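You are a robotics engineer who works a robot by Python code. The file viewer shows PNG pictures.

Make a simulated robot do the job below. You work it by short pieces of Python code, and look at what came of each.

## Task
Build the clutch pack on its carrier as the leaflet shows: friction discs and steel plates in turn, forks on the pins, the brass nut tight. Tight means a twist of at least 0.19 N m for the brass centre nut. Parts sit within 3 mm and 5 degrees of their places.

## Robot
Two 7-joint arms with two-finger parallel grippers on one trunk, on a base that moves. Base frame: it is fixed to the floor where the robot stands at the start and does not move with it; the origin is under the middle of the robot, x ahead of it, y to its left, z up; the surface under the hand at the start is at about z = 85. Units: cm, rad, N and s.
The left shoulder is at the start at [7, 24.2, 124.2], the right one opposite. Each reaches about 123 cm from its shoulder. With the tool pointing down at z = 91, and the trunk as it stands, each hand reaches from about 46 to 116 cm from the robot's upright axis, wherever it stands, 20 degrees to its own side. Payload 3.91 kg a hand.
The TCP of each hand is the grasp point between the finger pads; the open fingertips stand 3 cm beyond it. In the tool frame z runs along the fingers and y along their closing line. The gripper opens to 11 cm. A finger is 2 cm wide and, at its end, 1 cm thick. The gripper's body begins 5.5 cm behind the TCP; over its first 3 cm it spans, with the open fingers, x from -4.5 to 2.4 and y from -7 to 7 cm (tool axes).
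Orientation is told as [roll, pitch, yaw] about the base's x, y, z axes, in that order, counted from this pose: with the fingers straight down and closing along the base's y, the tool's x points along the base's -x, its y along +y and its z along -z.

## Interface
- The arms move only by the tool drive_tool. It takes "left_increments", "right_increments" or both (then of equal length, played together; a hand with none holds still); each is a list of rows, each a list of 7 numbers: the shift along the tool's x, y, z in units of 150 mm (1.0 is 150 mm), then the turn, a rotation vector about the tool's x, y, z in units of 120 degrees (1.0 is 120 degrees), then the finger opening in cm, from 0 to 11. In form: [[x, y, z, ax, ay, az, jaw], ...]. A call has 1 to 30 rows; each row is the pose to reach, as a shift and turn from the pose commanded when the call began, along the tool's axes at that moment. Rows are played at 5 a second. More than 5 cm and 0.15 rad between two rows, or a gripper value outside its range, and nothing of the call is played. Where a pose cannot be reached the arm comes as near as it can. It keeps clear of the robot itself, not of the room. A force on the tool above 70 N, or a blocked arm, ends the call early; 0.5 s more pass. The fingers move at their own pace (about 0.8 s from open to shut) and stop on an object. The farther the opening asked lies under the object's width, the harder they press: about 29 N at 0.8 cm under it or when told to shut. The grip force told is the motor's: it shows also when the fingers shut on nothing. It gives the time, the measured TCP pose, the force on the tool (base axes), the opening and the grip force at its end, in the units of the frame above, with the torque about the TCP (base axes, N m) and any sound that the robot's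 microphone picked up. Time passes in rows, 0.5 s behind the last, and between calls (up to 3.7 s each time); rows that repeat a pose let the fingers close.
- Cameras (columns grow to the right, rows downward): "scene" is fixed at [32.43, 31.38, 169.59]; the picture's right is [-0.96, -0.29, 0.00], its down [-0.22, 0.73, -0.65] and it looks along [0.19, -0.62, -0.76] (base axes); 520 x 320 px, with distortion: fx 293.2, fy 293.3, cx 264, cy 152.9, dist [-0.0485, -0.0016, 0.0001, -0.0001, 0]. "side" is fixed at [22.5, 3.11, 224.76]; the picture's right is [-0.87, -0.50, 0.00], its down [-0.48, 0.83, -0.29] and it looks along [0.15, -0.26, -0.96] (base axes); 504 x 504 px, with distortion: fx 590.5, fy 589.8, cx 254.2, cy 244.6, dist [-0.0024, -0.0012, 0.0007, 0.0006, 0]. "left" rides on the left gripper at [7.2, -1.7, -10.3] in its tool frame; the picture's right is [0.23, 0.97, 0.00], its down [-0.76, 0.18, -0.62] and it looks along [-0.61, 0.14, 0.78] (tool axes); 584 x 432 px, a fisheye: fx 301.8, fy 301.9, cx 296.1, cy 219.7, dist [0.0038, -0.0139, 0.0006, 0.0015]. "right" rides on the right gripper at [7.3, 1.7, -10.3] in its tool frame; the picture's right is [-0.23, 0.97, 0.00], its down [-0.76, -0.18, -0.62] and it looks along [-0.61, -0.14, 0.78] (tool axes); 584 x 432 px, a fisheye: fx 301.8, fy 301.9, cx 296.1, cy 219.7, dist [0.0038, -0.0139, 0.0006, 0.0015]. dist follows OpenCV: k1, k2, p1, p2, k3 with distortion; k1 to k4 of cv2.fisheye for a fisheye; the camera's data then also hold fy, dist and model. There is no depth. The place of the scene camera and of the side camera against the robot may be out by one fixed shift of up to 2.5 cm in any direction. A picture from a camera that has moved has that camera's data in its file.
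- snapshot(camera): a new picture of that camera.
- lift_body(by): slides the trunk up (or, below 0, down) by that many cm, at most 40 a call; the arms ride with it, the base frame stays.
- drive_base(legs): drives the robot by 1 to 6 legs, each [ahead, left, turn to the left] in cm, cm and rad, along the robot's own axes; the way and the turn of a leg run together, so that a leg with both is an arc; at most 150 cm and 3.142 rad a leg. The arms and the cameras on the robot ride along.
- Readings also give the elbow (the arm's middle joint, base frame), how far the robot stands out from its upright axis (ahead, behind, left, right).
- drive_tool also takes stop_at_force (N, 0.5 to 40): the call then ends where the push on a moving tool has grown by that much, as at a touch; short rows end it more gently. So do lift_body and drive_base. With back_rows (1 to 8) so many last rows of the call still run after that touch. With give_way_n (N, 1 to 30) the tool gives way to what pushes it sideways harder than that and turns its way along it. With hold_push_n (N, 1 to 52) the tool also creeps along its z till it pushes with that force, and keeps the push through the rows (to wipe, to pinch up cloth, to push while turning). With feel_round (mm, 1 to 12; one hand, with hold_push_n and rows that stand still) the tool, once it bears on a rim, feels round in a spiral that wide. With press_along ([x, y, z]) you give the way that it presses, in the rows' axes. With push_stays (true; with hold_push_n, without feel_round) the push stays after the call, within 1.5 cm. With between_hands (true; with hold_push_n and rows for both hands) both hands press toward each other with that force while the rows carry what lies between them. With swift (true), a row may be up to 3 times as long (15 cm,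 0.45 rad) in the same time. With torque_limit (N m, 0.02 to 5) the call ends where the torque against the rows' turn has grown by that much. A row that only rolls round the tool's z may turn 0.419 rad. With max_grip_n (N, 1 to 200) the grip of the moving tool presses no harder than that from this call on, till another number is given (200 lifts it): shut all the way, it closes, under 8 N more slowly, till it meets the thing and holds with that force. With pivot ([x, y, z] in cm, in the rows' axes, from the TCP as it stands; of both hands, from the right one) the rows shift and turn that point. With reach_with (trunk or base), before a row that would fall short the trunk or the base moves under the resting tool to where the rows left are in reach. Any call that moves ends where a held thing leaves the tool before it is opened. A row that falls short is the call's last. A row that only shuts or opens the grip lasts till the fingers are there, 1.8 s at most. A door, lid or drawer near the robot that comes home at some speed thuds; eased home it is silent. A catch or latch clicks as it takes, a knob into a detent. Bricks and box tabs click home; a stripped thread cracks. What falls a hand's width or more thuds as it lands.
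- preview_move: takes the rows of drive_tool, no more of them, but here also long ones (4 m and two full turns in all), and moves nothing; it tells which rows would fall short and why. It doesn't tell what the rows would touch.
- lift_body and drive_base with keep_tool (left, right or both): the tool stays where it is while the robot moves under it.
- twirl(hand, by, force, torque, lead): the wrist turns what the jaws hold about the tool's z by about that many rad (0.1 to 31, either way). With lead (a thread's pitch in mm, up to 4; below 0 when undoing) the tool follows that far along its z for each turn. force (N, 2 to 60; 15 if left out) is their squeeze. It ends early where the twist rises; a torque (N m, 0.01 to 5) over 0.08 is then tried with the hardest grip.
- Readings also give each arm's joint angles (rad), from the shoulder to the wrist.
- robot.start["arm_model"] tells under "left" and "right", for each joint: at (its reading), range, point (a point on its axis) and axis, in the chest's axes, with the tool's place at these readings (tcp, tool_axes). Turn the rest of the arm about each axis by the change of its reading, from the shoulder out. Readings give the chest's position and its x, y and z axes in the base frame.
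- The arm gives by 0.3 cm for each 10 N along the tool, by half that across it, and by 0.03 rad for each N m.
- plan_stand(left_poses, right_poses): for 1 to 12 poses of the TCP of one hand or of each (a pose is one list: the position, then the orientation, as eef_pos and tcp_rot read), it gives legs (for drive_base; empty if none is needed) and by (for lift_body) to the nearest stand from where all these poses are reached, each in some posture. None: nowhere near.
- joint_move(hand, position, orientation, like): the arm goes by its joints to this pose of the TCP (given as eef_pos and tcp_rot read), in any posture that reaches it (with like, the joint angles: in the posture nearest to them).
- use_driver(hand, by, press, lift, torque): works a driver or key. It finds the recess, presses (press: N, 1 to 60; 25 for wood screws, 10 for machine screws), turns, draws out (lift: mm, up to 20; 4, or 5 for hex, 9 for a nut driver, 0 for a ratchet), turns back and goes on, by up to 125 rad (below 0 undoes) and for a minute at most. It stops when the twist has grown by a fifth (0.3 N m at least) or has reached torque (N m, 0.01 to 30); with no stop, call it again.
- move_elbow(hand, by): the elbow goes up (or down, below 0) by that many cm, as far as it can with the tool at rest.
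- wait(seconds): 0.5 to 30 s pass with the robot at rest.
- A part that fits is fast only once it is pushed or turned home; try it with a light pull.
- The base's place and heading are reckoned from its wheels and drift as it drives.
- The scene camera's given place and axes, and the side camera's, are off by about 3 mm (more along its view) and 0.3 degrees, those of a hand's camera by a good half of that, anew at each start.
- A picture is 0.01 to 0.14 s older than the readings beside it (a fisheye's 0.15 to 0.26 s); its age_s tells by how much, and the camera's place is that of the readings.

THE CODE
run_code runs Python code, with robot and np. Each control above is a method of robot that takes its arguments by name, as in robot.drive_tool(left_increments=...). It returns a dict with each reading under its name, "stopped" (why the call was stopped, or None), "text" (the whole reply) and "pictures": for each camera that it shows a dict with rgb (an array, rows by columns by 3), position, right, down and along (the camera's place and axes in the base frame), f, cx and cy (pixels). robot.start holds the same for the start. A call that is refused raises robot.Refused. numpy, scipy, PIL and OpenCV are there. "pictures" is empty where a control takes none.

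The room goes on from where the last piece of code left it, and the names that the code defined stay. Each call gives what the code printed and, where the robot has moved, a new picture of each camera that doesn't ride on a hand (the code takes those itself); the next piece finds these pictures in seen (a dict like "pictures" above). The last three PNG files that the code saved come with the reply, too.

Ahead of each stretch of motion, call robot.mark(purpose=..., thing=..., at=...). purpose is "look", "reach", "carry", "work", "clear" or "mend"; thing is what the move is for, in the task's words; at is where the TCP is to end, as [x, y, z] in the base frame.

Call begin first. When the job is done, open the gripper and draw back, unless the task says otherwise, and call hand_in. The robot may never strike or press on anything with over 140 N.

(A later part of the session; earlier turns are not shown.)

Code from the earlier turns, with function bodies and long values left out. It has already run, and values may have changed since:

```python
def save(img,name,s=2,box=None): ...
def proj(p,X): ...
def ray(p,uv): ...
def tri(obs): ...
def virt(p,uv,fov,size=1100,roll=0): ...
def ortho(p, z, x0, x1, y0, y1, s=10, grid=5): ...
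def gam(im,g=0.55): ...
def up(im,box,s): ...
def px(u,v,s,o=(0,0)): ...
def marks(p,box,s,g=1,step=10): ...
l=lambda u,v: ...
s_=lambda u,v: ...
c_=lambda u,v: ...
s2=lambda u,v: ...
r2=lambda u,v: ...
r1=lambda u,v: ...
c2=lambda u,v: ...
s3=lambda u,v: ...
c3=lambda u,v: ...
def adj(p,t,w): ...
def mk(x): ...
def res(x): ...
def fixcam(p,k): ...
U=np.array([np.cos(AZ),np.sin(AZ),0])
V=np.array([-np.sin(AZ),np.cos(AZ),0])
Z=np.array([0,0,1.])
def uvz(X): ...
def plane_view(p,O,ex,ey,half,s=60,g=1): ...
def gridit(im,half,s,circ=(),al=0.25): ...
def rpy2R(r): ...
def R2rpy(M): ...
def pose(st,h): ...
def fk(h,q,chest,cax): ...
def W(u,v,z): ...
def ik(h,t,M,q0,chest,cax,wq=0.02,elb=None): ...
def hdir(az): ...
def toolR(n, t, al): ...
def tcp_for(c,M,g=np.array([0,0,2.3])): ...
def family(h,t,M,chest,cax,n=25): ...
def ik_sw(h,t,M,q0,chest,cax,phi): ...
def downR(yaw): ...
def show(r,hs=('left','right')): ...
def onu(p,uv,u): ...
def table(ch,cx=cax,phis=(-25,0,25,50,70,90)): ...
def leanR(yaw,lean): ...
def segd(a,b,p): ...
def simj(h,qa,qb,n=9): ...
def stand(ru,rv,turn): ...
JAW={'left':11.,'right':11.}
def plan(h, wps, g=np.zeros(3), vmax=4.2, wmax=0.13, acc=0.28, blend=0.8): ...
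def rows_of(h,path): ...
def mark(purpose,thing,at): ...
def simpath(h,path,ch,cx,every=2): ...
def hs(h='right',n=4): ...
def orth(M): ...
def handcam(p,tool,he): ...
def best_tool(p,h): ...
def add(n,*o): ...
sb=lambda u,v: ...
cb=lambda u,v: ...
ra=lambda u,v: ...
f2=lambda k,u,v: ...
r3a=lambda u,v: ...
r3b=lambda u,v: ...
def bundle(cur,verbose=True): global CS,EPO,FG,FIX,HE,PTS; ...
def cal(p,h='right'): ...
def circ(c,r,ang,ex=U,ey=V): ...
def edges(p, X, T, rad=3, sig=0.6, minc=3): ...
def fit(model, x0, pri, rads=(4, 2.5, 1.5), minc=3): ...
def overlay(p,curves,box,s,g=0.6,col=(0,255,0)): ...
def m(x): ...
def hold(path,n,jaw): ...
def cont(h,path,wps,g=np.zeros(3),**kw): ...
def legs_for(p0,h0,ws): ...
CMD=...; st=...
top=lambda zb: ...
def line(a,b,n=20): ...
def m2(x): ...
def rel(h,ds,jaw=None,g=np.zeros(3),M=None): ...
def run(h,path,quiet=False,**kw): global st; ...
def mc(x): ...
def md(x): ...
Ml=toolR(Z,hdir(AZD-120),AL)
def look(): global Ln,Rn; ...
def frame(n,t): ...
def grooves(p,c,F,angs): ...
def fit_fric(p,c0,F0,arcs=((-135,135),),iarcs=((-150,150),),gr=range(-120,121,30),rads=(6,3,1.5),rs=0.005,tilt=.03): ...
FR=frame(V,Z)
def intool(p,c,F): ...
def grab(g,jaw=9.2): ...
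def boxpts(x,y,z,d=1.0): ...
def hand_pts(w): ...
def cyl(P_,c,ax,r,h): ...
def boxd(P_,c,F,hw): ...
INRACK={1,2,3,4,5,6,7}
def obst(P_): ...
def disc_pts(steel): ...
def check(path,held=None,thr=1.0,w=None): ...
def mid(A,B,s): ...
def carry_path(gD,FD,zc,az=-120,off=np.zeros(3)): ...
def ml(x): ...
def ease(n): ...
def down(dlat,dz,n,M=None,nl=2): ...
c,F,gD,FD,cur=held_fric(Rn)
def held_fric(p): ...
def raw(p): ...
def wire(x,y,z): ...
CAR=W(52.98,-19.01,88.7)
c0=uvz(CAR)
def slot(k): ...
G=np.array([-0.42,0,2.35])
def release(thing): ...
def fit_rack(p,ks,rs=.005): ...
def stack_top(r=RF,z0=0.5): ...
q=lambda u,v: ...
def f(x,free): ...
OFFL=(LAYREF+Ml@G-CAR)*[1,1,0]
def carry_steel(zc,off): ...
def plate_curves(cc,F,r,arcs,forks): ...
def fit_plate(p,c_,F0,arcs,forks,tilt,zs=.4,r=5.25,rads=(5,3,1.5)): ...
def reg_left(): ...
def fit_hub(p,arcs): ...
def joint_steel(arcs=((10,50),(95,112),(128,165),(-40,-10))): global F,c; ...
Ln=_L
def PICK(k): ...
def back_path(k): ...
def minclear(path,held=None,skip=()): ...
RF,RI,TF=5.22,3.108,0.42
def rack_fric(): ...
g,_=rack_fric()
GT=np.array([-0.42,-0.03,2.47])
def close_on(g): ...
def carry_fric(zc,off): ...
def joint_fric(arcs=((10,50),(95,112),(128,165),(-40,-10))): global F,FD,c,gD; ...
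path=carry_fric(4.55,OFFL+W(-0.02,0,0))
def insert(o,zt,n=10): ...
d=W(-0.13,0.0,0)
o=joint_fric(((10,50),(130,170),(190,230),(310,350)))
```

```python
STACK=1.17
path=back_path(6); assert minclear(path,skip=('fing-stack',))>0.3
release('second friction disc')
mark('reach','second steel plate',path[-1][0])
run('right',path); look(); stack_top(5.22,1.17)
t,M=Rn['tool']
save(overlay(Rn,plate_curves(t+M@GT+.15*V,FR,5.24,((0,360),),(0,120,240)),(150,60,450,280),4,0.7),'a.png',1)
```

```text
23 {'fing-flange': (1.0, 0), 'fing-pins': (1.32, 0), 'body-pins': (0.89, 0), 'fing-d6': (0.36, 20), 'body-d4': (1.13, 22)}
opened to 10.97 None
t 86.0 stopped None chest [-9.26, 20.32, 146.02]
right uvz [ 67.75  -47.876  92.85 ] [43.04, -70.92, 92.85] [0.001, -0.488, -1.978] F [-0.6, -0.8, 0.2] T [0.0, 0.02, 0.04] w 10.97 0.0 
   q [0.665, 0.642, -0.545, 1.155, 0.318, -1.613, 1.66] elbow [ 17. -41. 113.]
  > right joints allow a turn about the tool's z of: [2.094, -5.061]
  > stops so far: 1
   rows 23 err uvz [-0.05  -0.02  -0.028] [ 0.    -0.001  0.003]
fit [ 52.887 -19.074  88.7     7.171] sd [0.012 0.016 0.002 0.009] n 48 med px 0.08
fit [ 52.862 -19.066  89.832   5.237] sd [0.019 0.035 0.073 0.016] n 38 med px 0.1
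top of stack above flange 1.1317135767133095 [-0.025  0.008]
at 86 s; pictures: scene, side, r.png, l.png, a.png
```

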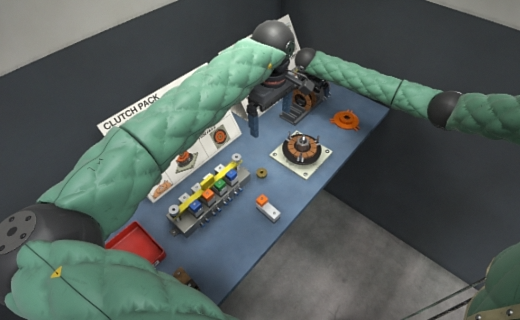

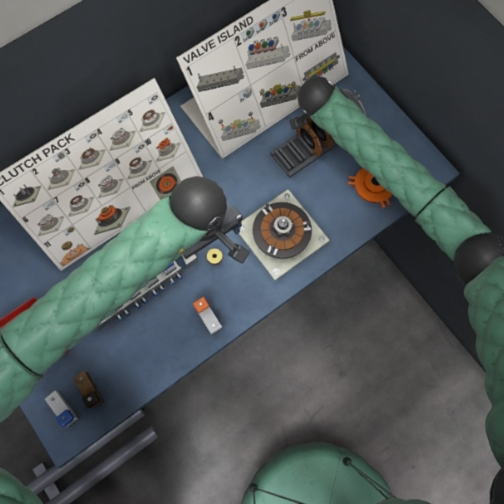

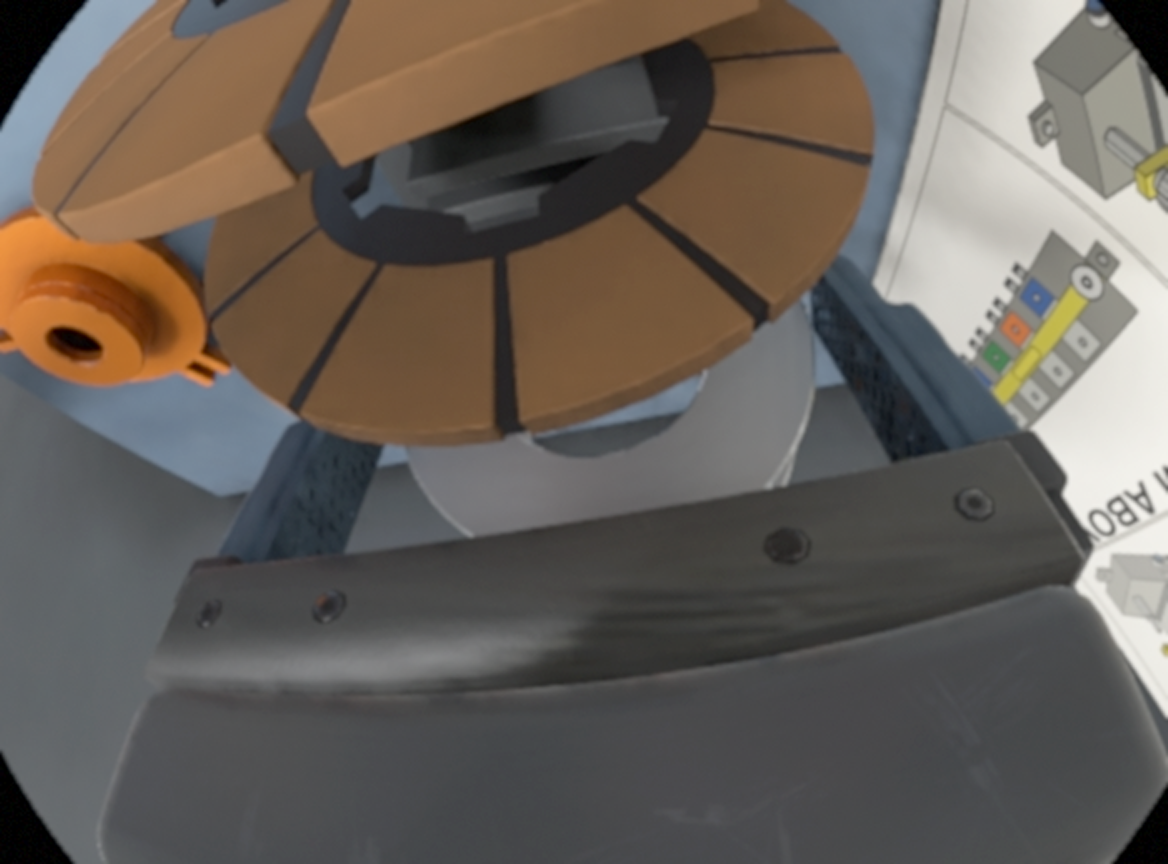

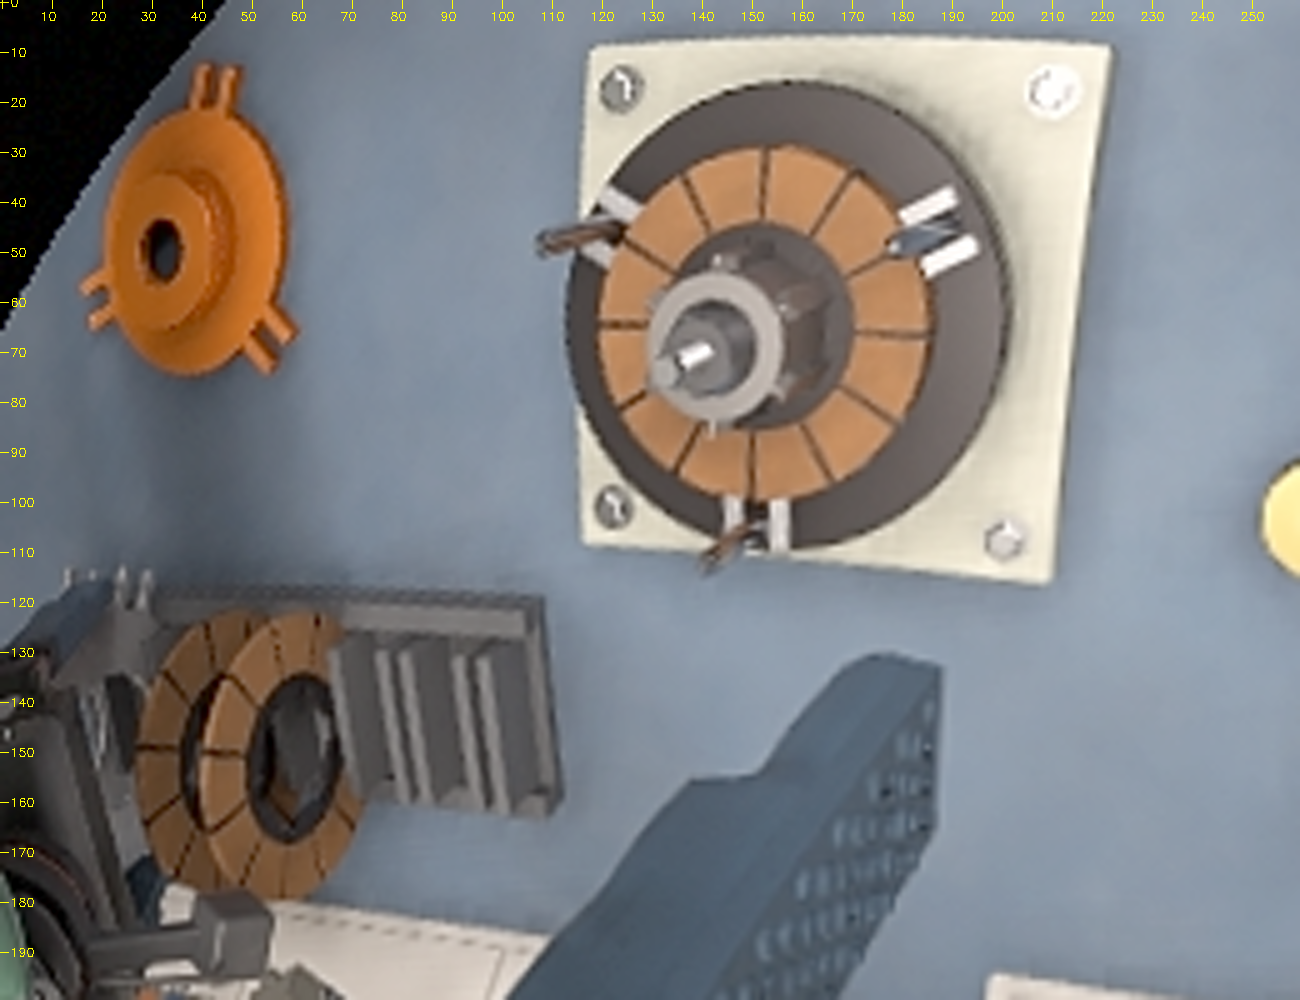

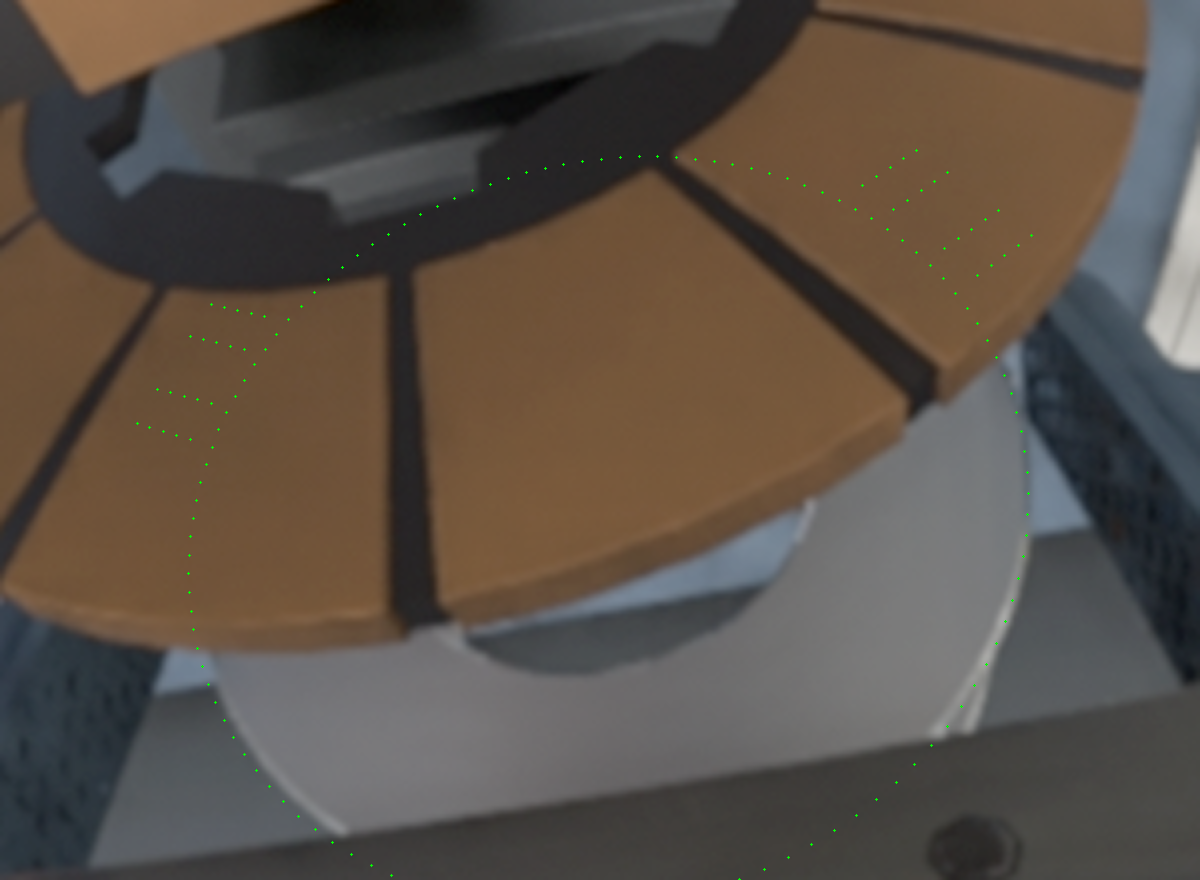

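```python
close_on(GT); INRACK.discard(6)
path=carry_steel(5.2,OFFL+W(0,0.04,0)); assert minclear(path,disc_pts(True),('held-rack','held-table'))>0.4
mark('carry','second steel plate',tcp_for(CAR+2.3*Z,Ml,G))
run('right',path); look(); o=joint_steel()
```

```text
grip 10.28 28.7 [-0.1, 0.5, 0.8] None
25 {'body-d4': (1.19, 0), 'held-shaft': (1.32, 24), 'held-pins': (0.69, 24), 'held-hub': (1.33, 24)}
t 92.2 stopped None chest [-9.33, 20.55, 145.96]
right uvz [ 52.036 -20.665  95.6  ] [39.48, -39.7, 95.6] [0.002, 1.083, -2.504] F [-0.2, 1.1, -2.4] T [0.0, -0.01, 0.02] w 10.28 29.2 
   q [0.082, 0.234, 0.239, 1.735, 1.234, -1.459, 1.958] elbow [ -4. -23.  94.]
  > right joints allow a turn about the tool's z of: [1.222, -4.887]
  > stops so far: 1
   rows 25 err uvz [ 0.104 -0.174  0.226] [-0.    -0.001 -0.001]
fit [ 0.078  0.083 -0.016 -0.015 -0.003  0.005] sd [0.009 0.006 0.019 0.003 0.004 0.002] n 82 med px 0.09
centre [ 52.978 -18.932  94.051] in tool [-0.382 -0.02   2.456] turn vs nominal grip (deg, t/y/n) [-0.849 -0.144  0.309]
fit [ 53.012 -18.814  92.472   2.129   0.427   1.053] sd [0.007 0.018 0.027 0.006 0.004 0.006] n 80 med px 0.17
fit [-0.162 -0.054 -0.096  0.002  0.    -0.01 ] sd [0.007 0.027 0.048 0.002 0.002 0.001] n 123 med px 0.11
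fit [ 52.844 -18.968] sd [0.009 0.011] n 60 med px 0.09
PLATE rel carrier [0.003 0.002 5.165] [array([ 0., -0.]), array([ 0., -0.])]  right only [-0.035 -0.118  5.36 ] left only [-0.018  0.049  5.256] az -119.73 -120.32 n [ 0.014 -0.005  1.   ]
at 92 s; pictures: scene, side, r.png, l.png, a.png
```

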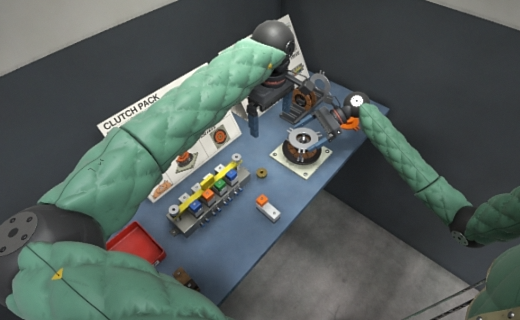

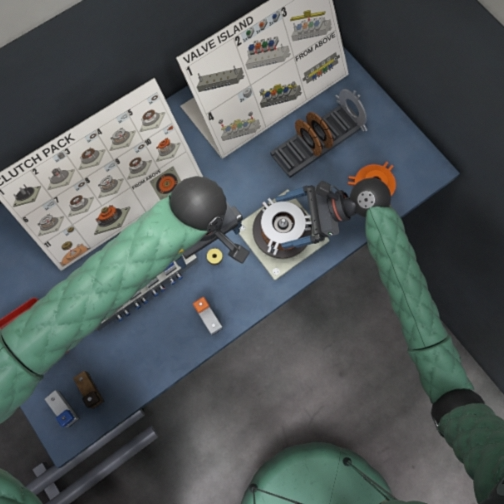

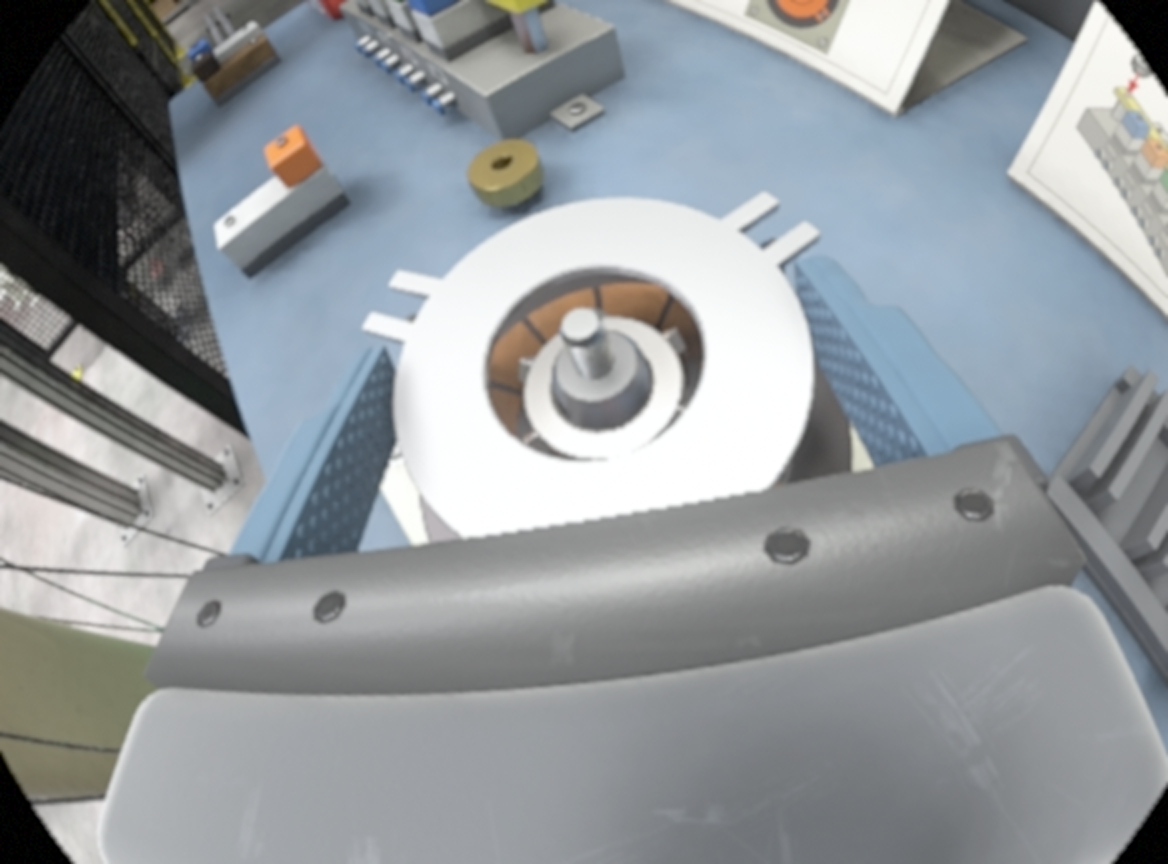

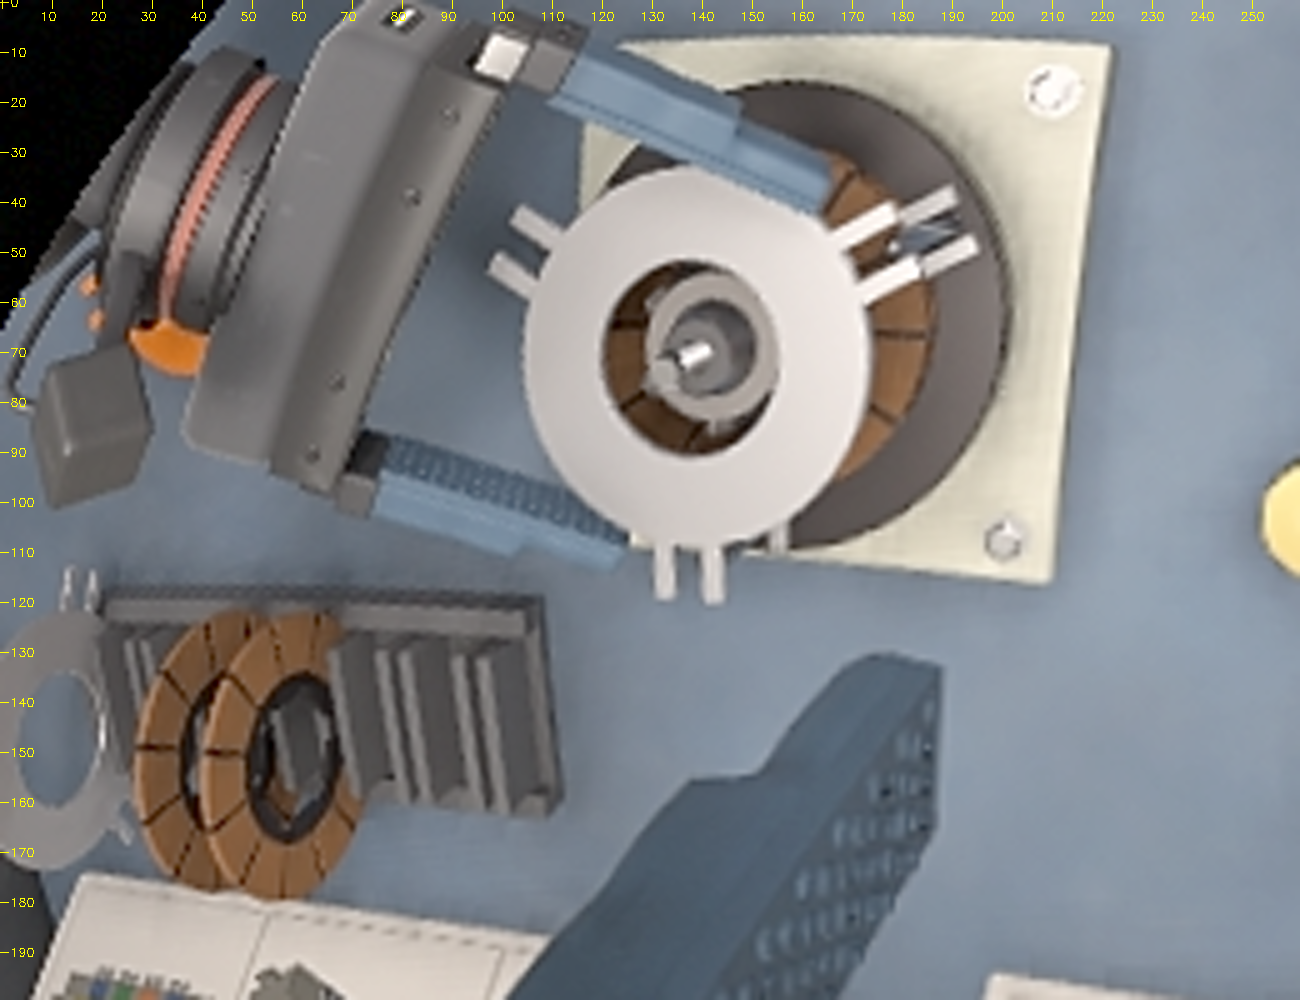

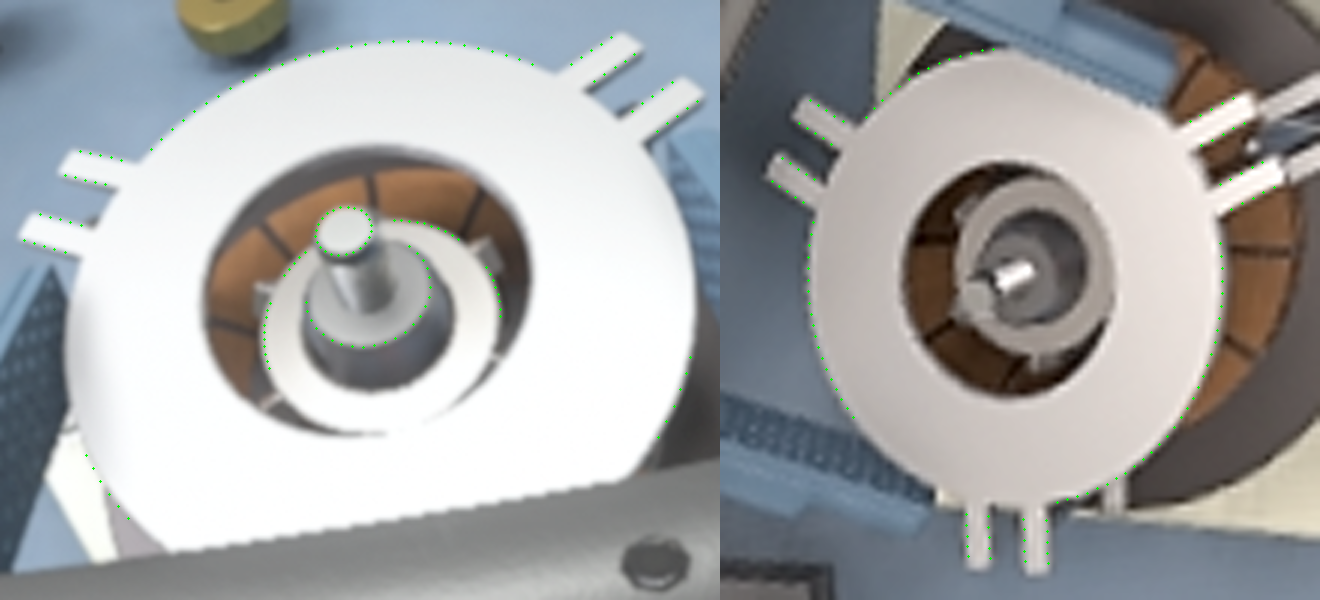

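```python
run('right',down(W(0.02,0.02,0),2.9,9),stop_at_force=6)
look(); o=joint_steel(((10,50),(130,170),(190,230),(310,350)))
```

```text
t 94.2 stopped None chest [-9.32, 20.55, 145.96]
right uvz [ 52.001 -20.56   92.63 ] [39.49, -39.59, 92.63] [0.005, 1.081, -2.504] F [0.2, -0.5, -1.8] T [-0.03, 0.04, 0.0] w 10.28 29.3 
   q [0.073, 0.225, 0.234, 1.689, 1.232, -1.436, 1.908] elbow [ -5. -22.  94.]
  > right joints allow a turn about the tool's z of: [1.222, -4.887]
  > stops so far: 1
   rows 9 err uvz [ 0.05  -0.089  0.156] [-0.003 -0.001 -0.004]
fit [ 0.114  0.091 -0.064 -0.015  0.     0.007] sd [0.007 0.006 0.016 0.003 0.004 0.002] n 78 med px 0.09
centre [ 52.996 -18.782  91.098] in tool [-0.408 -0.006  2.508] turn vs nominal grip (deg, t/y/n) [-0.868  0.014  0.414]
fit [ 52.911 -18.863  92.442   2.097   0.4     1.001] sd [0.006 0.017 0.021 0.006 0.004 0.005] n 83 med px 0.15
fit [-0.175 -0.183  0.097  0.001 -0.    -0.008] sd [0.006 0.027 0.05  0.002 0.002 0.001] n 119 med px 0.09
fit [ 52.839 -18.963] sd [0.009 0.011] n 60 med px 0.09
PLATE rel carrier [0.065 0.058 2.471] [array([-0.2,  0.2]), array([-0. ,  0.1])]  right only [0.085 0.081 2.437] left only [0.046 0.071 2.495] az -119.77 -120.24 n [ 0.012 -0.007  1.   ]
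at 94 s; pictures: scene, side, r.png, l.png, a.png
```

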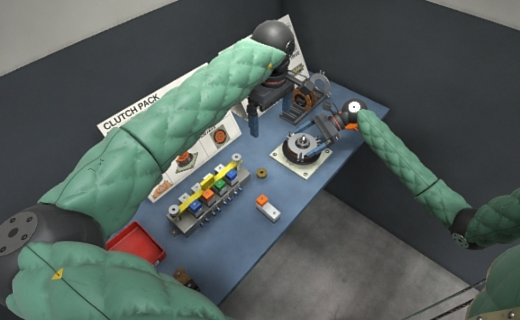

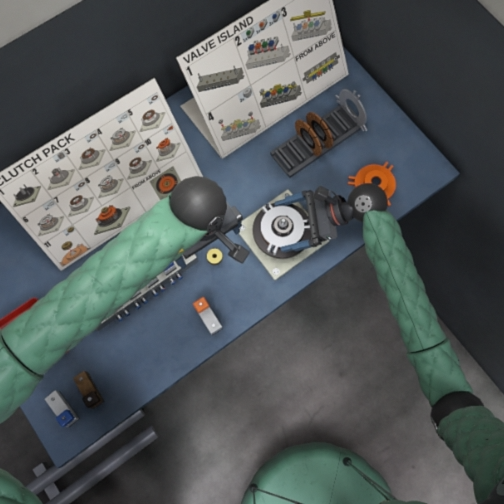

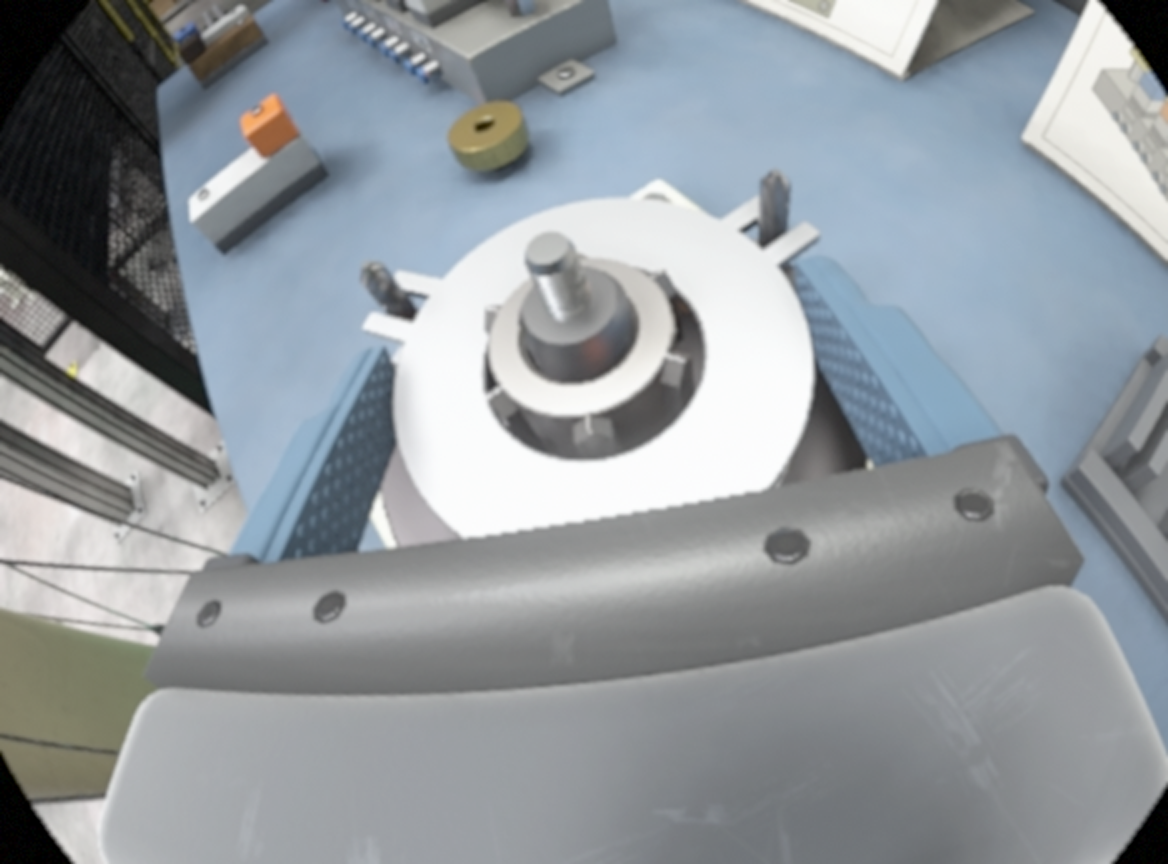

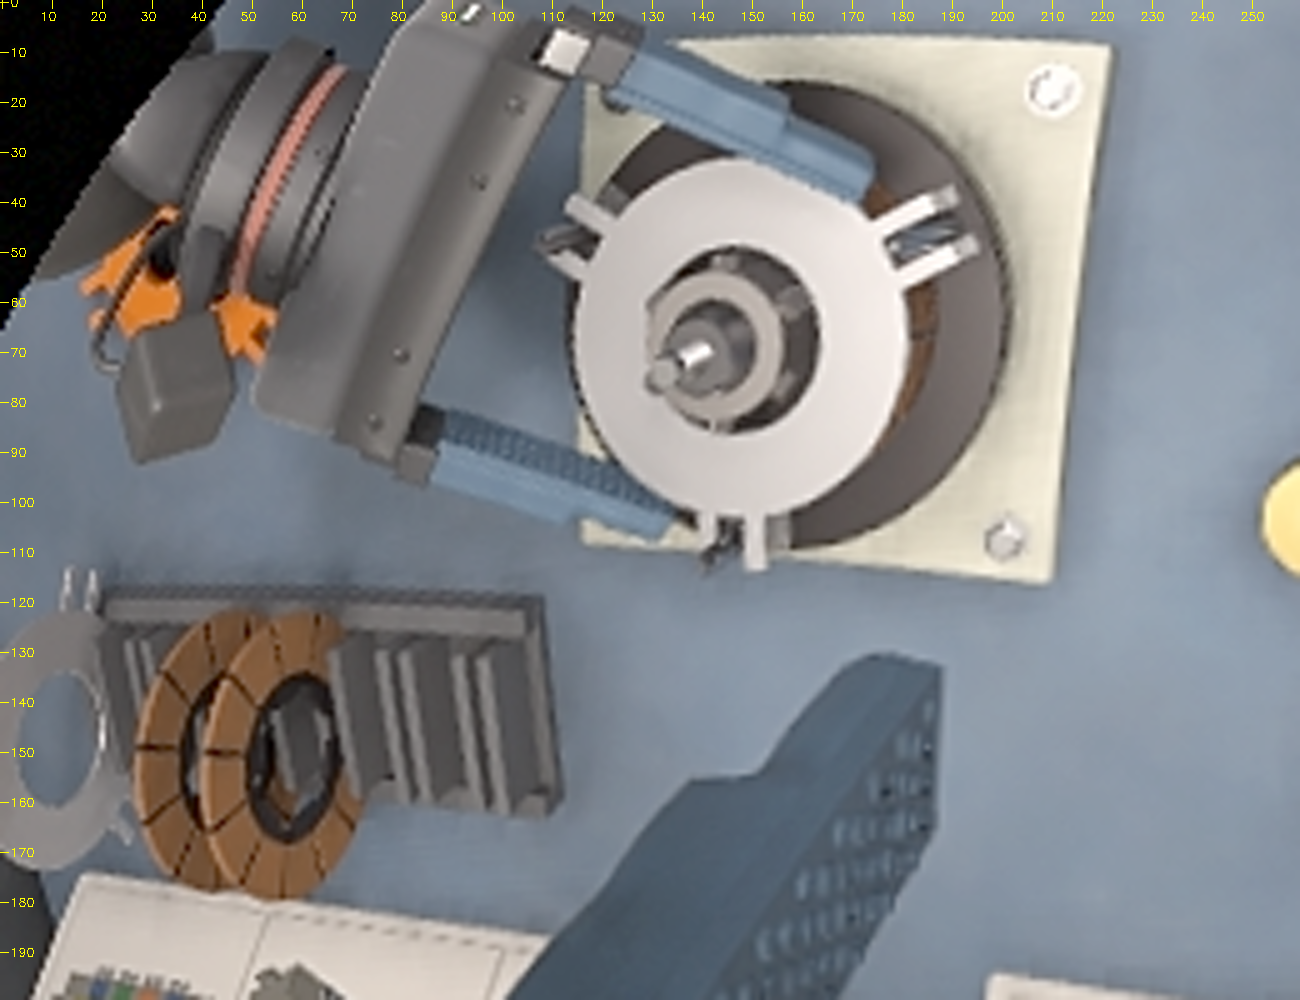

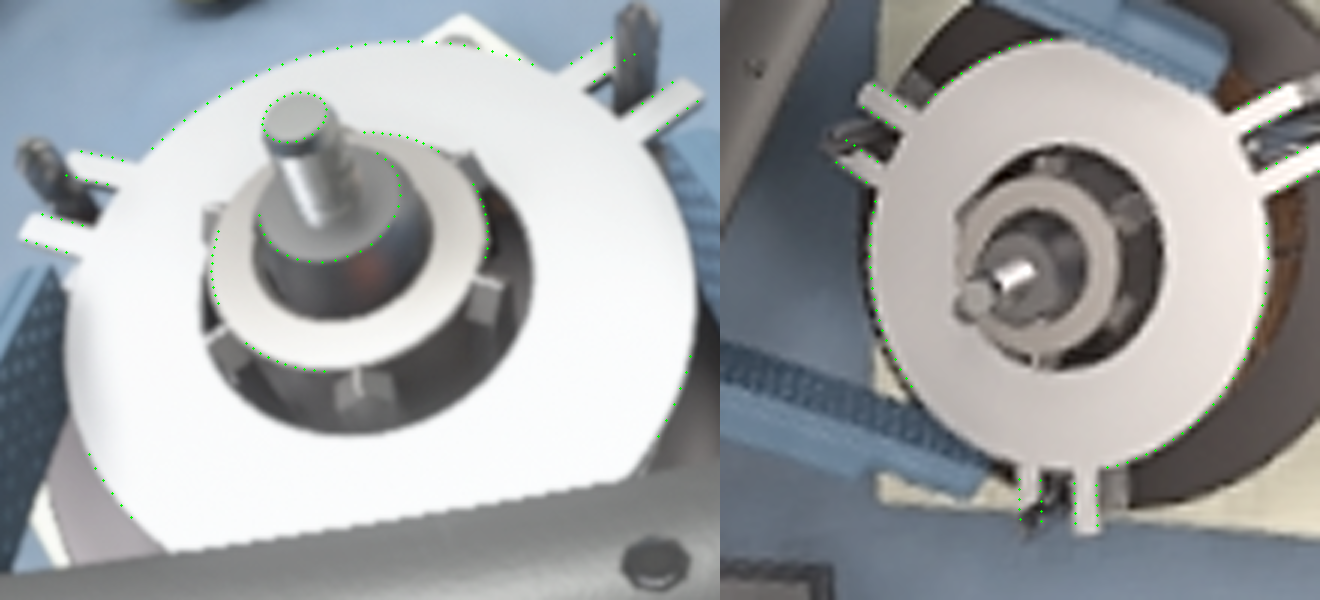

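```python
STACK=1.5
path=back_path(3); assert minclear(path,skip=('fing-stack',))>0.3
release('second steel plate')
mark('reach','third friction disc',path[-1][0])
run('right',path); look(); stack_top(5.24,1.5)
g,_=rack_fric()
```

```text
22 {'fing-pins': (1.38, 0), 'body-pins': (1.21, 0), 'fing-d3': (0.4, 21)}
opened to 10.99 None
t 99.7 stopped None chest [-9.12, 20.32, 145.95]
right uvz [ 68.075 -37.037  92.87 ] [47.66, -61.11, 92.87] [-0.003, -0.486, -1.982] F [-0.3, 0.4, 0.2] T [0.02, -0.03, 0.01] w 10.99 0.1 
   q [0.668, 0.588, -0.627, 1.262, 0.323, -1.717, 1.794] elbow [ 18. -38. 112.]
  > right joints allow a turn about the tool's z of: [1.92, -5.236]
  > stops so far: 1
   rows 22 err uvz [ 0.239  0.019 -0.008] [ 0.004  0.001 -0.002]
fit [ 52.857 -19.1    88.7     7.172] sd [0.013 0.016 0.002 0.009] n 48 med px 0.09
fit [ 52.85  -19.109  90.328   5.236] sd [0.018 0.035 0.071 0.016] n 38 med px 0.05
top of stack above flange 1.6277375203664377 [-0.007 -0.009]
fit [-0.521 -0.174 -0.141 -0.004  0.     5.22   3.113] sd [0.01  0.003 0.015 0.002 0.002 0.005 0.004] n 109 med px 0.09
grooves [-0.  -0.   0.2 -0.1 -0.1 -0.1]
centre [ 67.866 -38.71   90.526] in tool [-0.302 -0.173  2.877] turn vs nominal grip (deg, t/y/n) [ 0.034 -0.177 -0.142]
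at 100 s; pictures: scene, side, r.png, l.png
```

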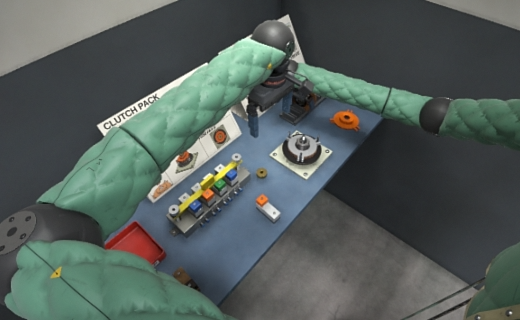

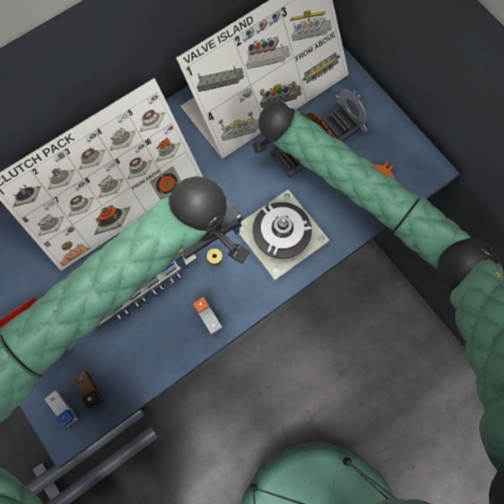

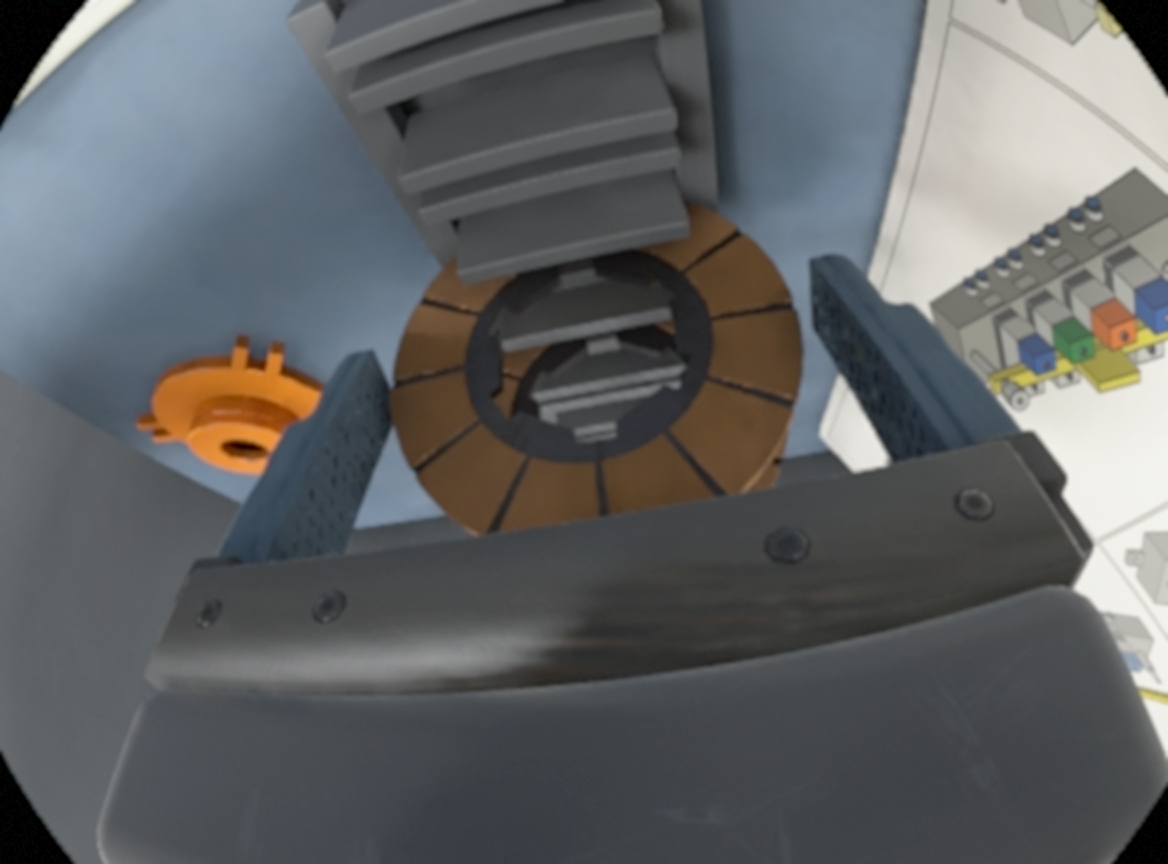

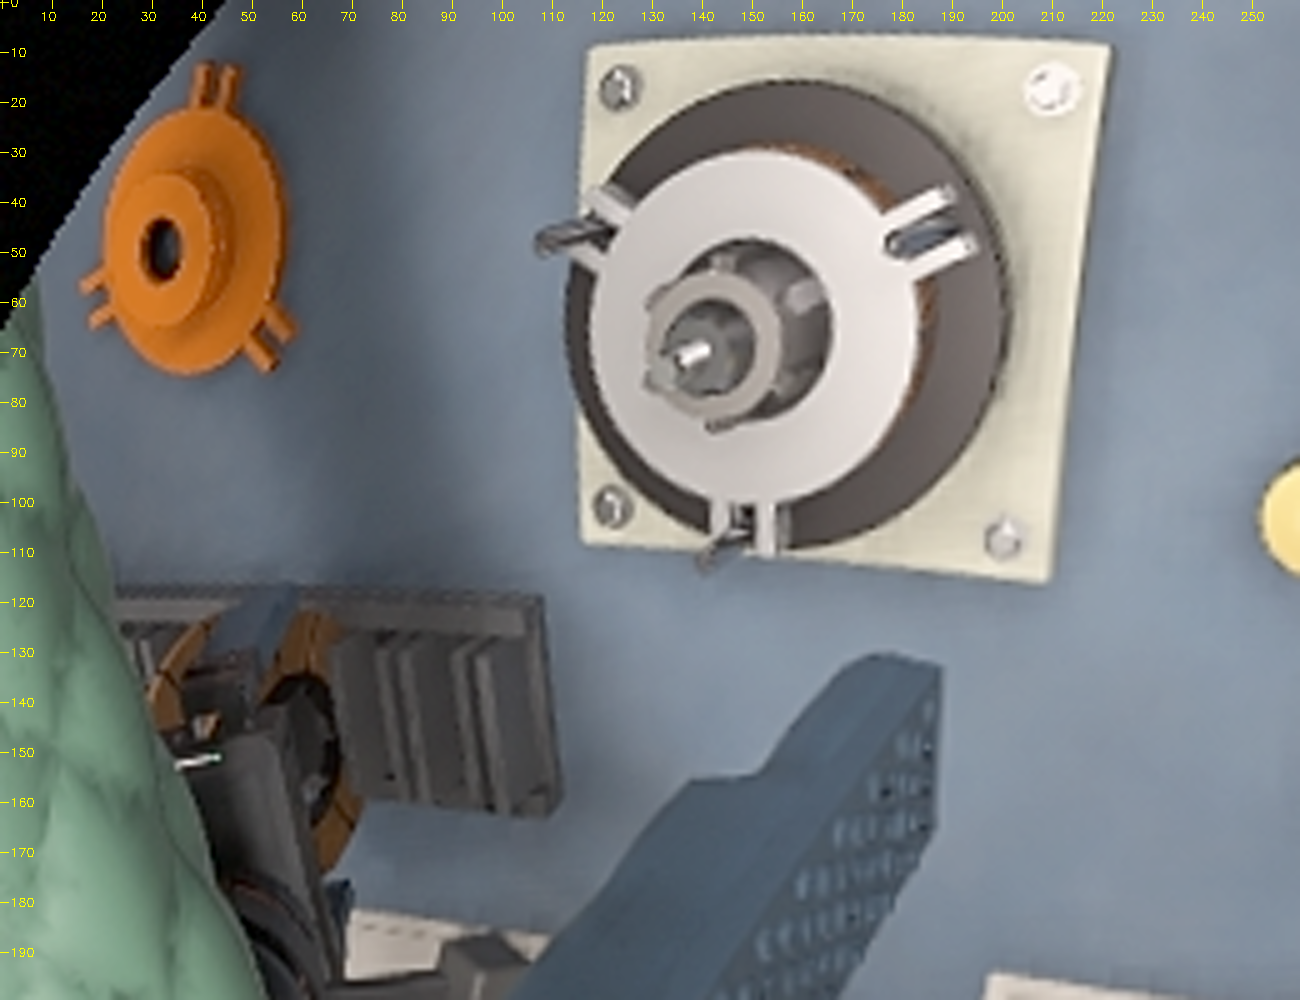

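```python
close_on(GT+[0,-0.1,0.1]); INRACK.discard(3); STACK=1.56
def soften(path):
    # halve the last step so that the arm has settled when the picture is taken
    a,b=path[-2],path[-1]; return path[:-1]+[(0.2*a[0]+0.8*b[0],b[1],b[2]),b]
path=soften(carry_fric(4.5,OFFL+W(0.02,0,0))); assert minclear(path,disc_pts(False),('held-rack','held-table'))>0.4
mark('carry','third friction disc',tcp_for(CAR+2.7*Z,Ml,G))
run('right',path); look(); o=joint_fric()
```

```text
grip 10.27 29.0 [0.1, 0.5, 0.4] None
24 {'held-shaft': (0.93, 20), 'held-pins': (0.48, 22), 'held-hub': (0.58, 23)}
t 106.1 stopped None chest [-9.24, 20.59, 146.07]
right uvz [ 52.076 -20.506  94.84 ] [39.58, -39.57, 94.84] [0.002, 1.082, -2.502] F [1.0, 0.2, -1.4] T [0.01, 0.01, 0.01] w 10.27 28.9 
   q [0.077, 0.246, 0.223, 1.721, 1.246, -1.44, 1.95] elbow [ -5. -23.  95.]
  > right joints allow a turn about the tool's z of: [1.222, -4.887]
  > stops so far: 1
   rows 24 err uvz [0.124 0.025 0.166] [-0.001 -0.     0.001]
fit [ 0.031 -0.002  0.127 -0.003 -0.005  5.22   3.113] sd [0.01  0.003 0.015 0.001 0.002 0.005 0.004] n 154 med px 0.1
grooves [-0.2 -0.3 -0.4 -0.6  0.2  0.1  0.1 -0.  -0.1]
centre [ 53.003 -18.808  93.427] in tool [-0.322 -0.032  2.383] turn vs nominal grip (deg, t/y/n) [-0.198 -0.266 -0.1  ]
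fit [ 53.055 -18.726  92.461   2.106   0.425   1.049] sd [0.007 0.018 0.027 0.005 0.004 0.006] n 79 med px 0.16
fit [ 52.859 -19.098  92.48    2.086] sd [0.012 0.018 0.002 0.008] n 28 med px 0.07
fit [ 52.784 -18.971  93.594] sd [0.013 0.027 0.047] n 101 med px 0.08
DISC rel carrier [-0.021 -0.008  4.629] [array([ 0.1, -0.1]), array([ 0. , -0.1])]  right only [-0.051 -0.082  4.746] left only [-0.075  0.127  4.894] az -120.09715042297204 n [0.005 0.002 1.   ]
at 106 s; pictures: scene, side, r.png, l.png, a.png
```

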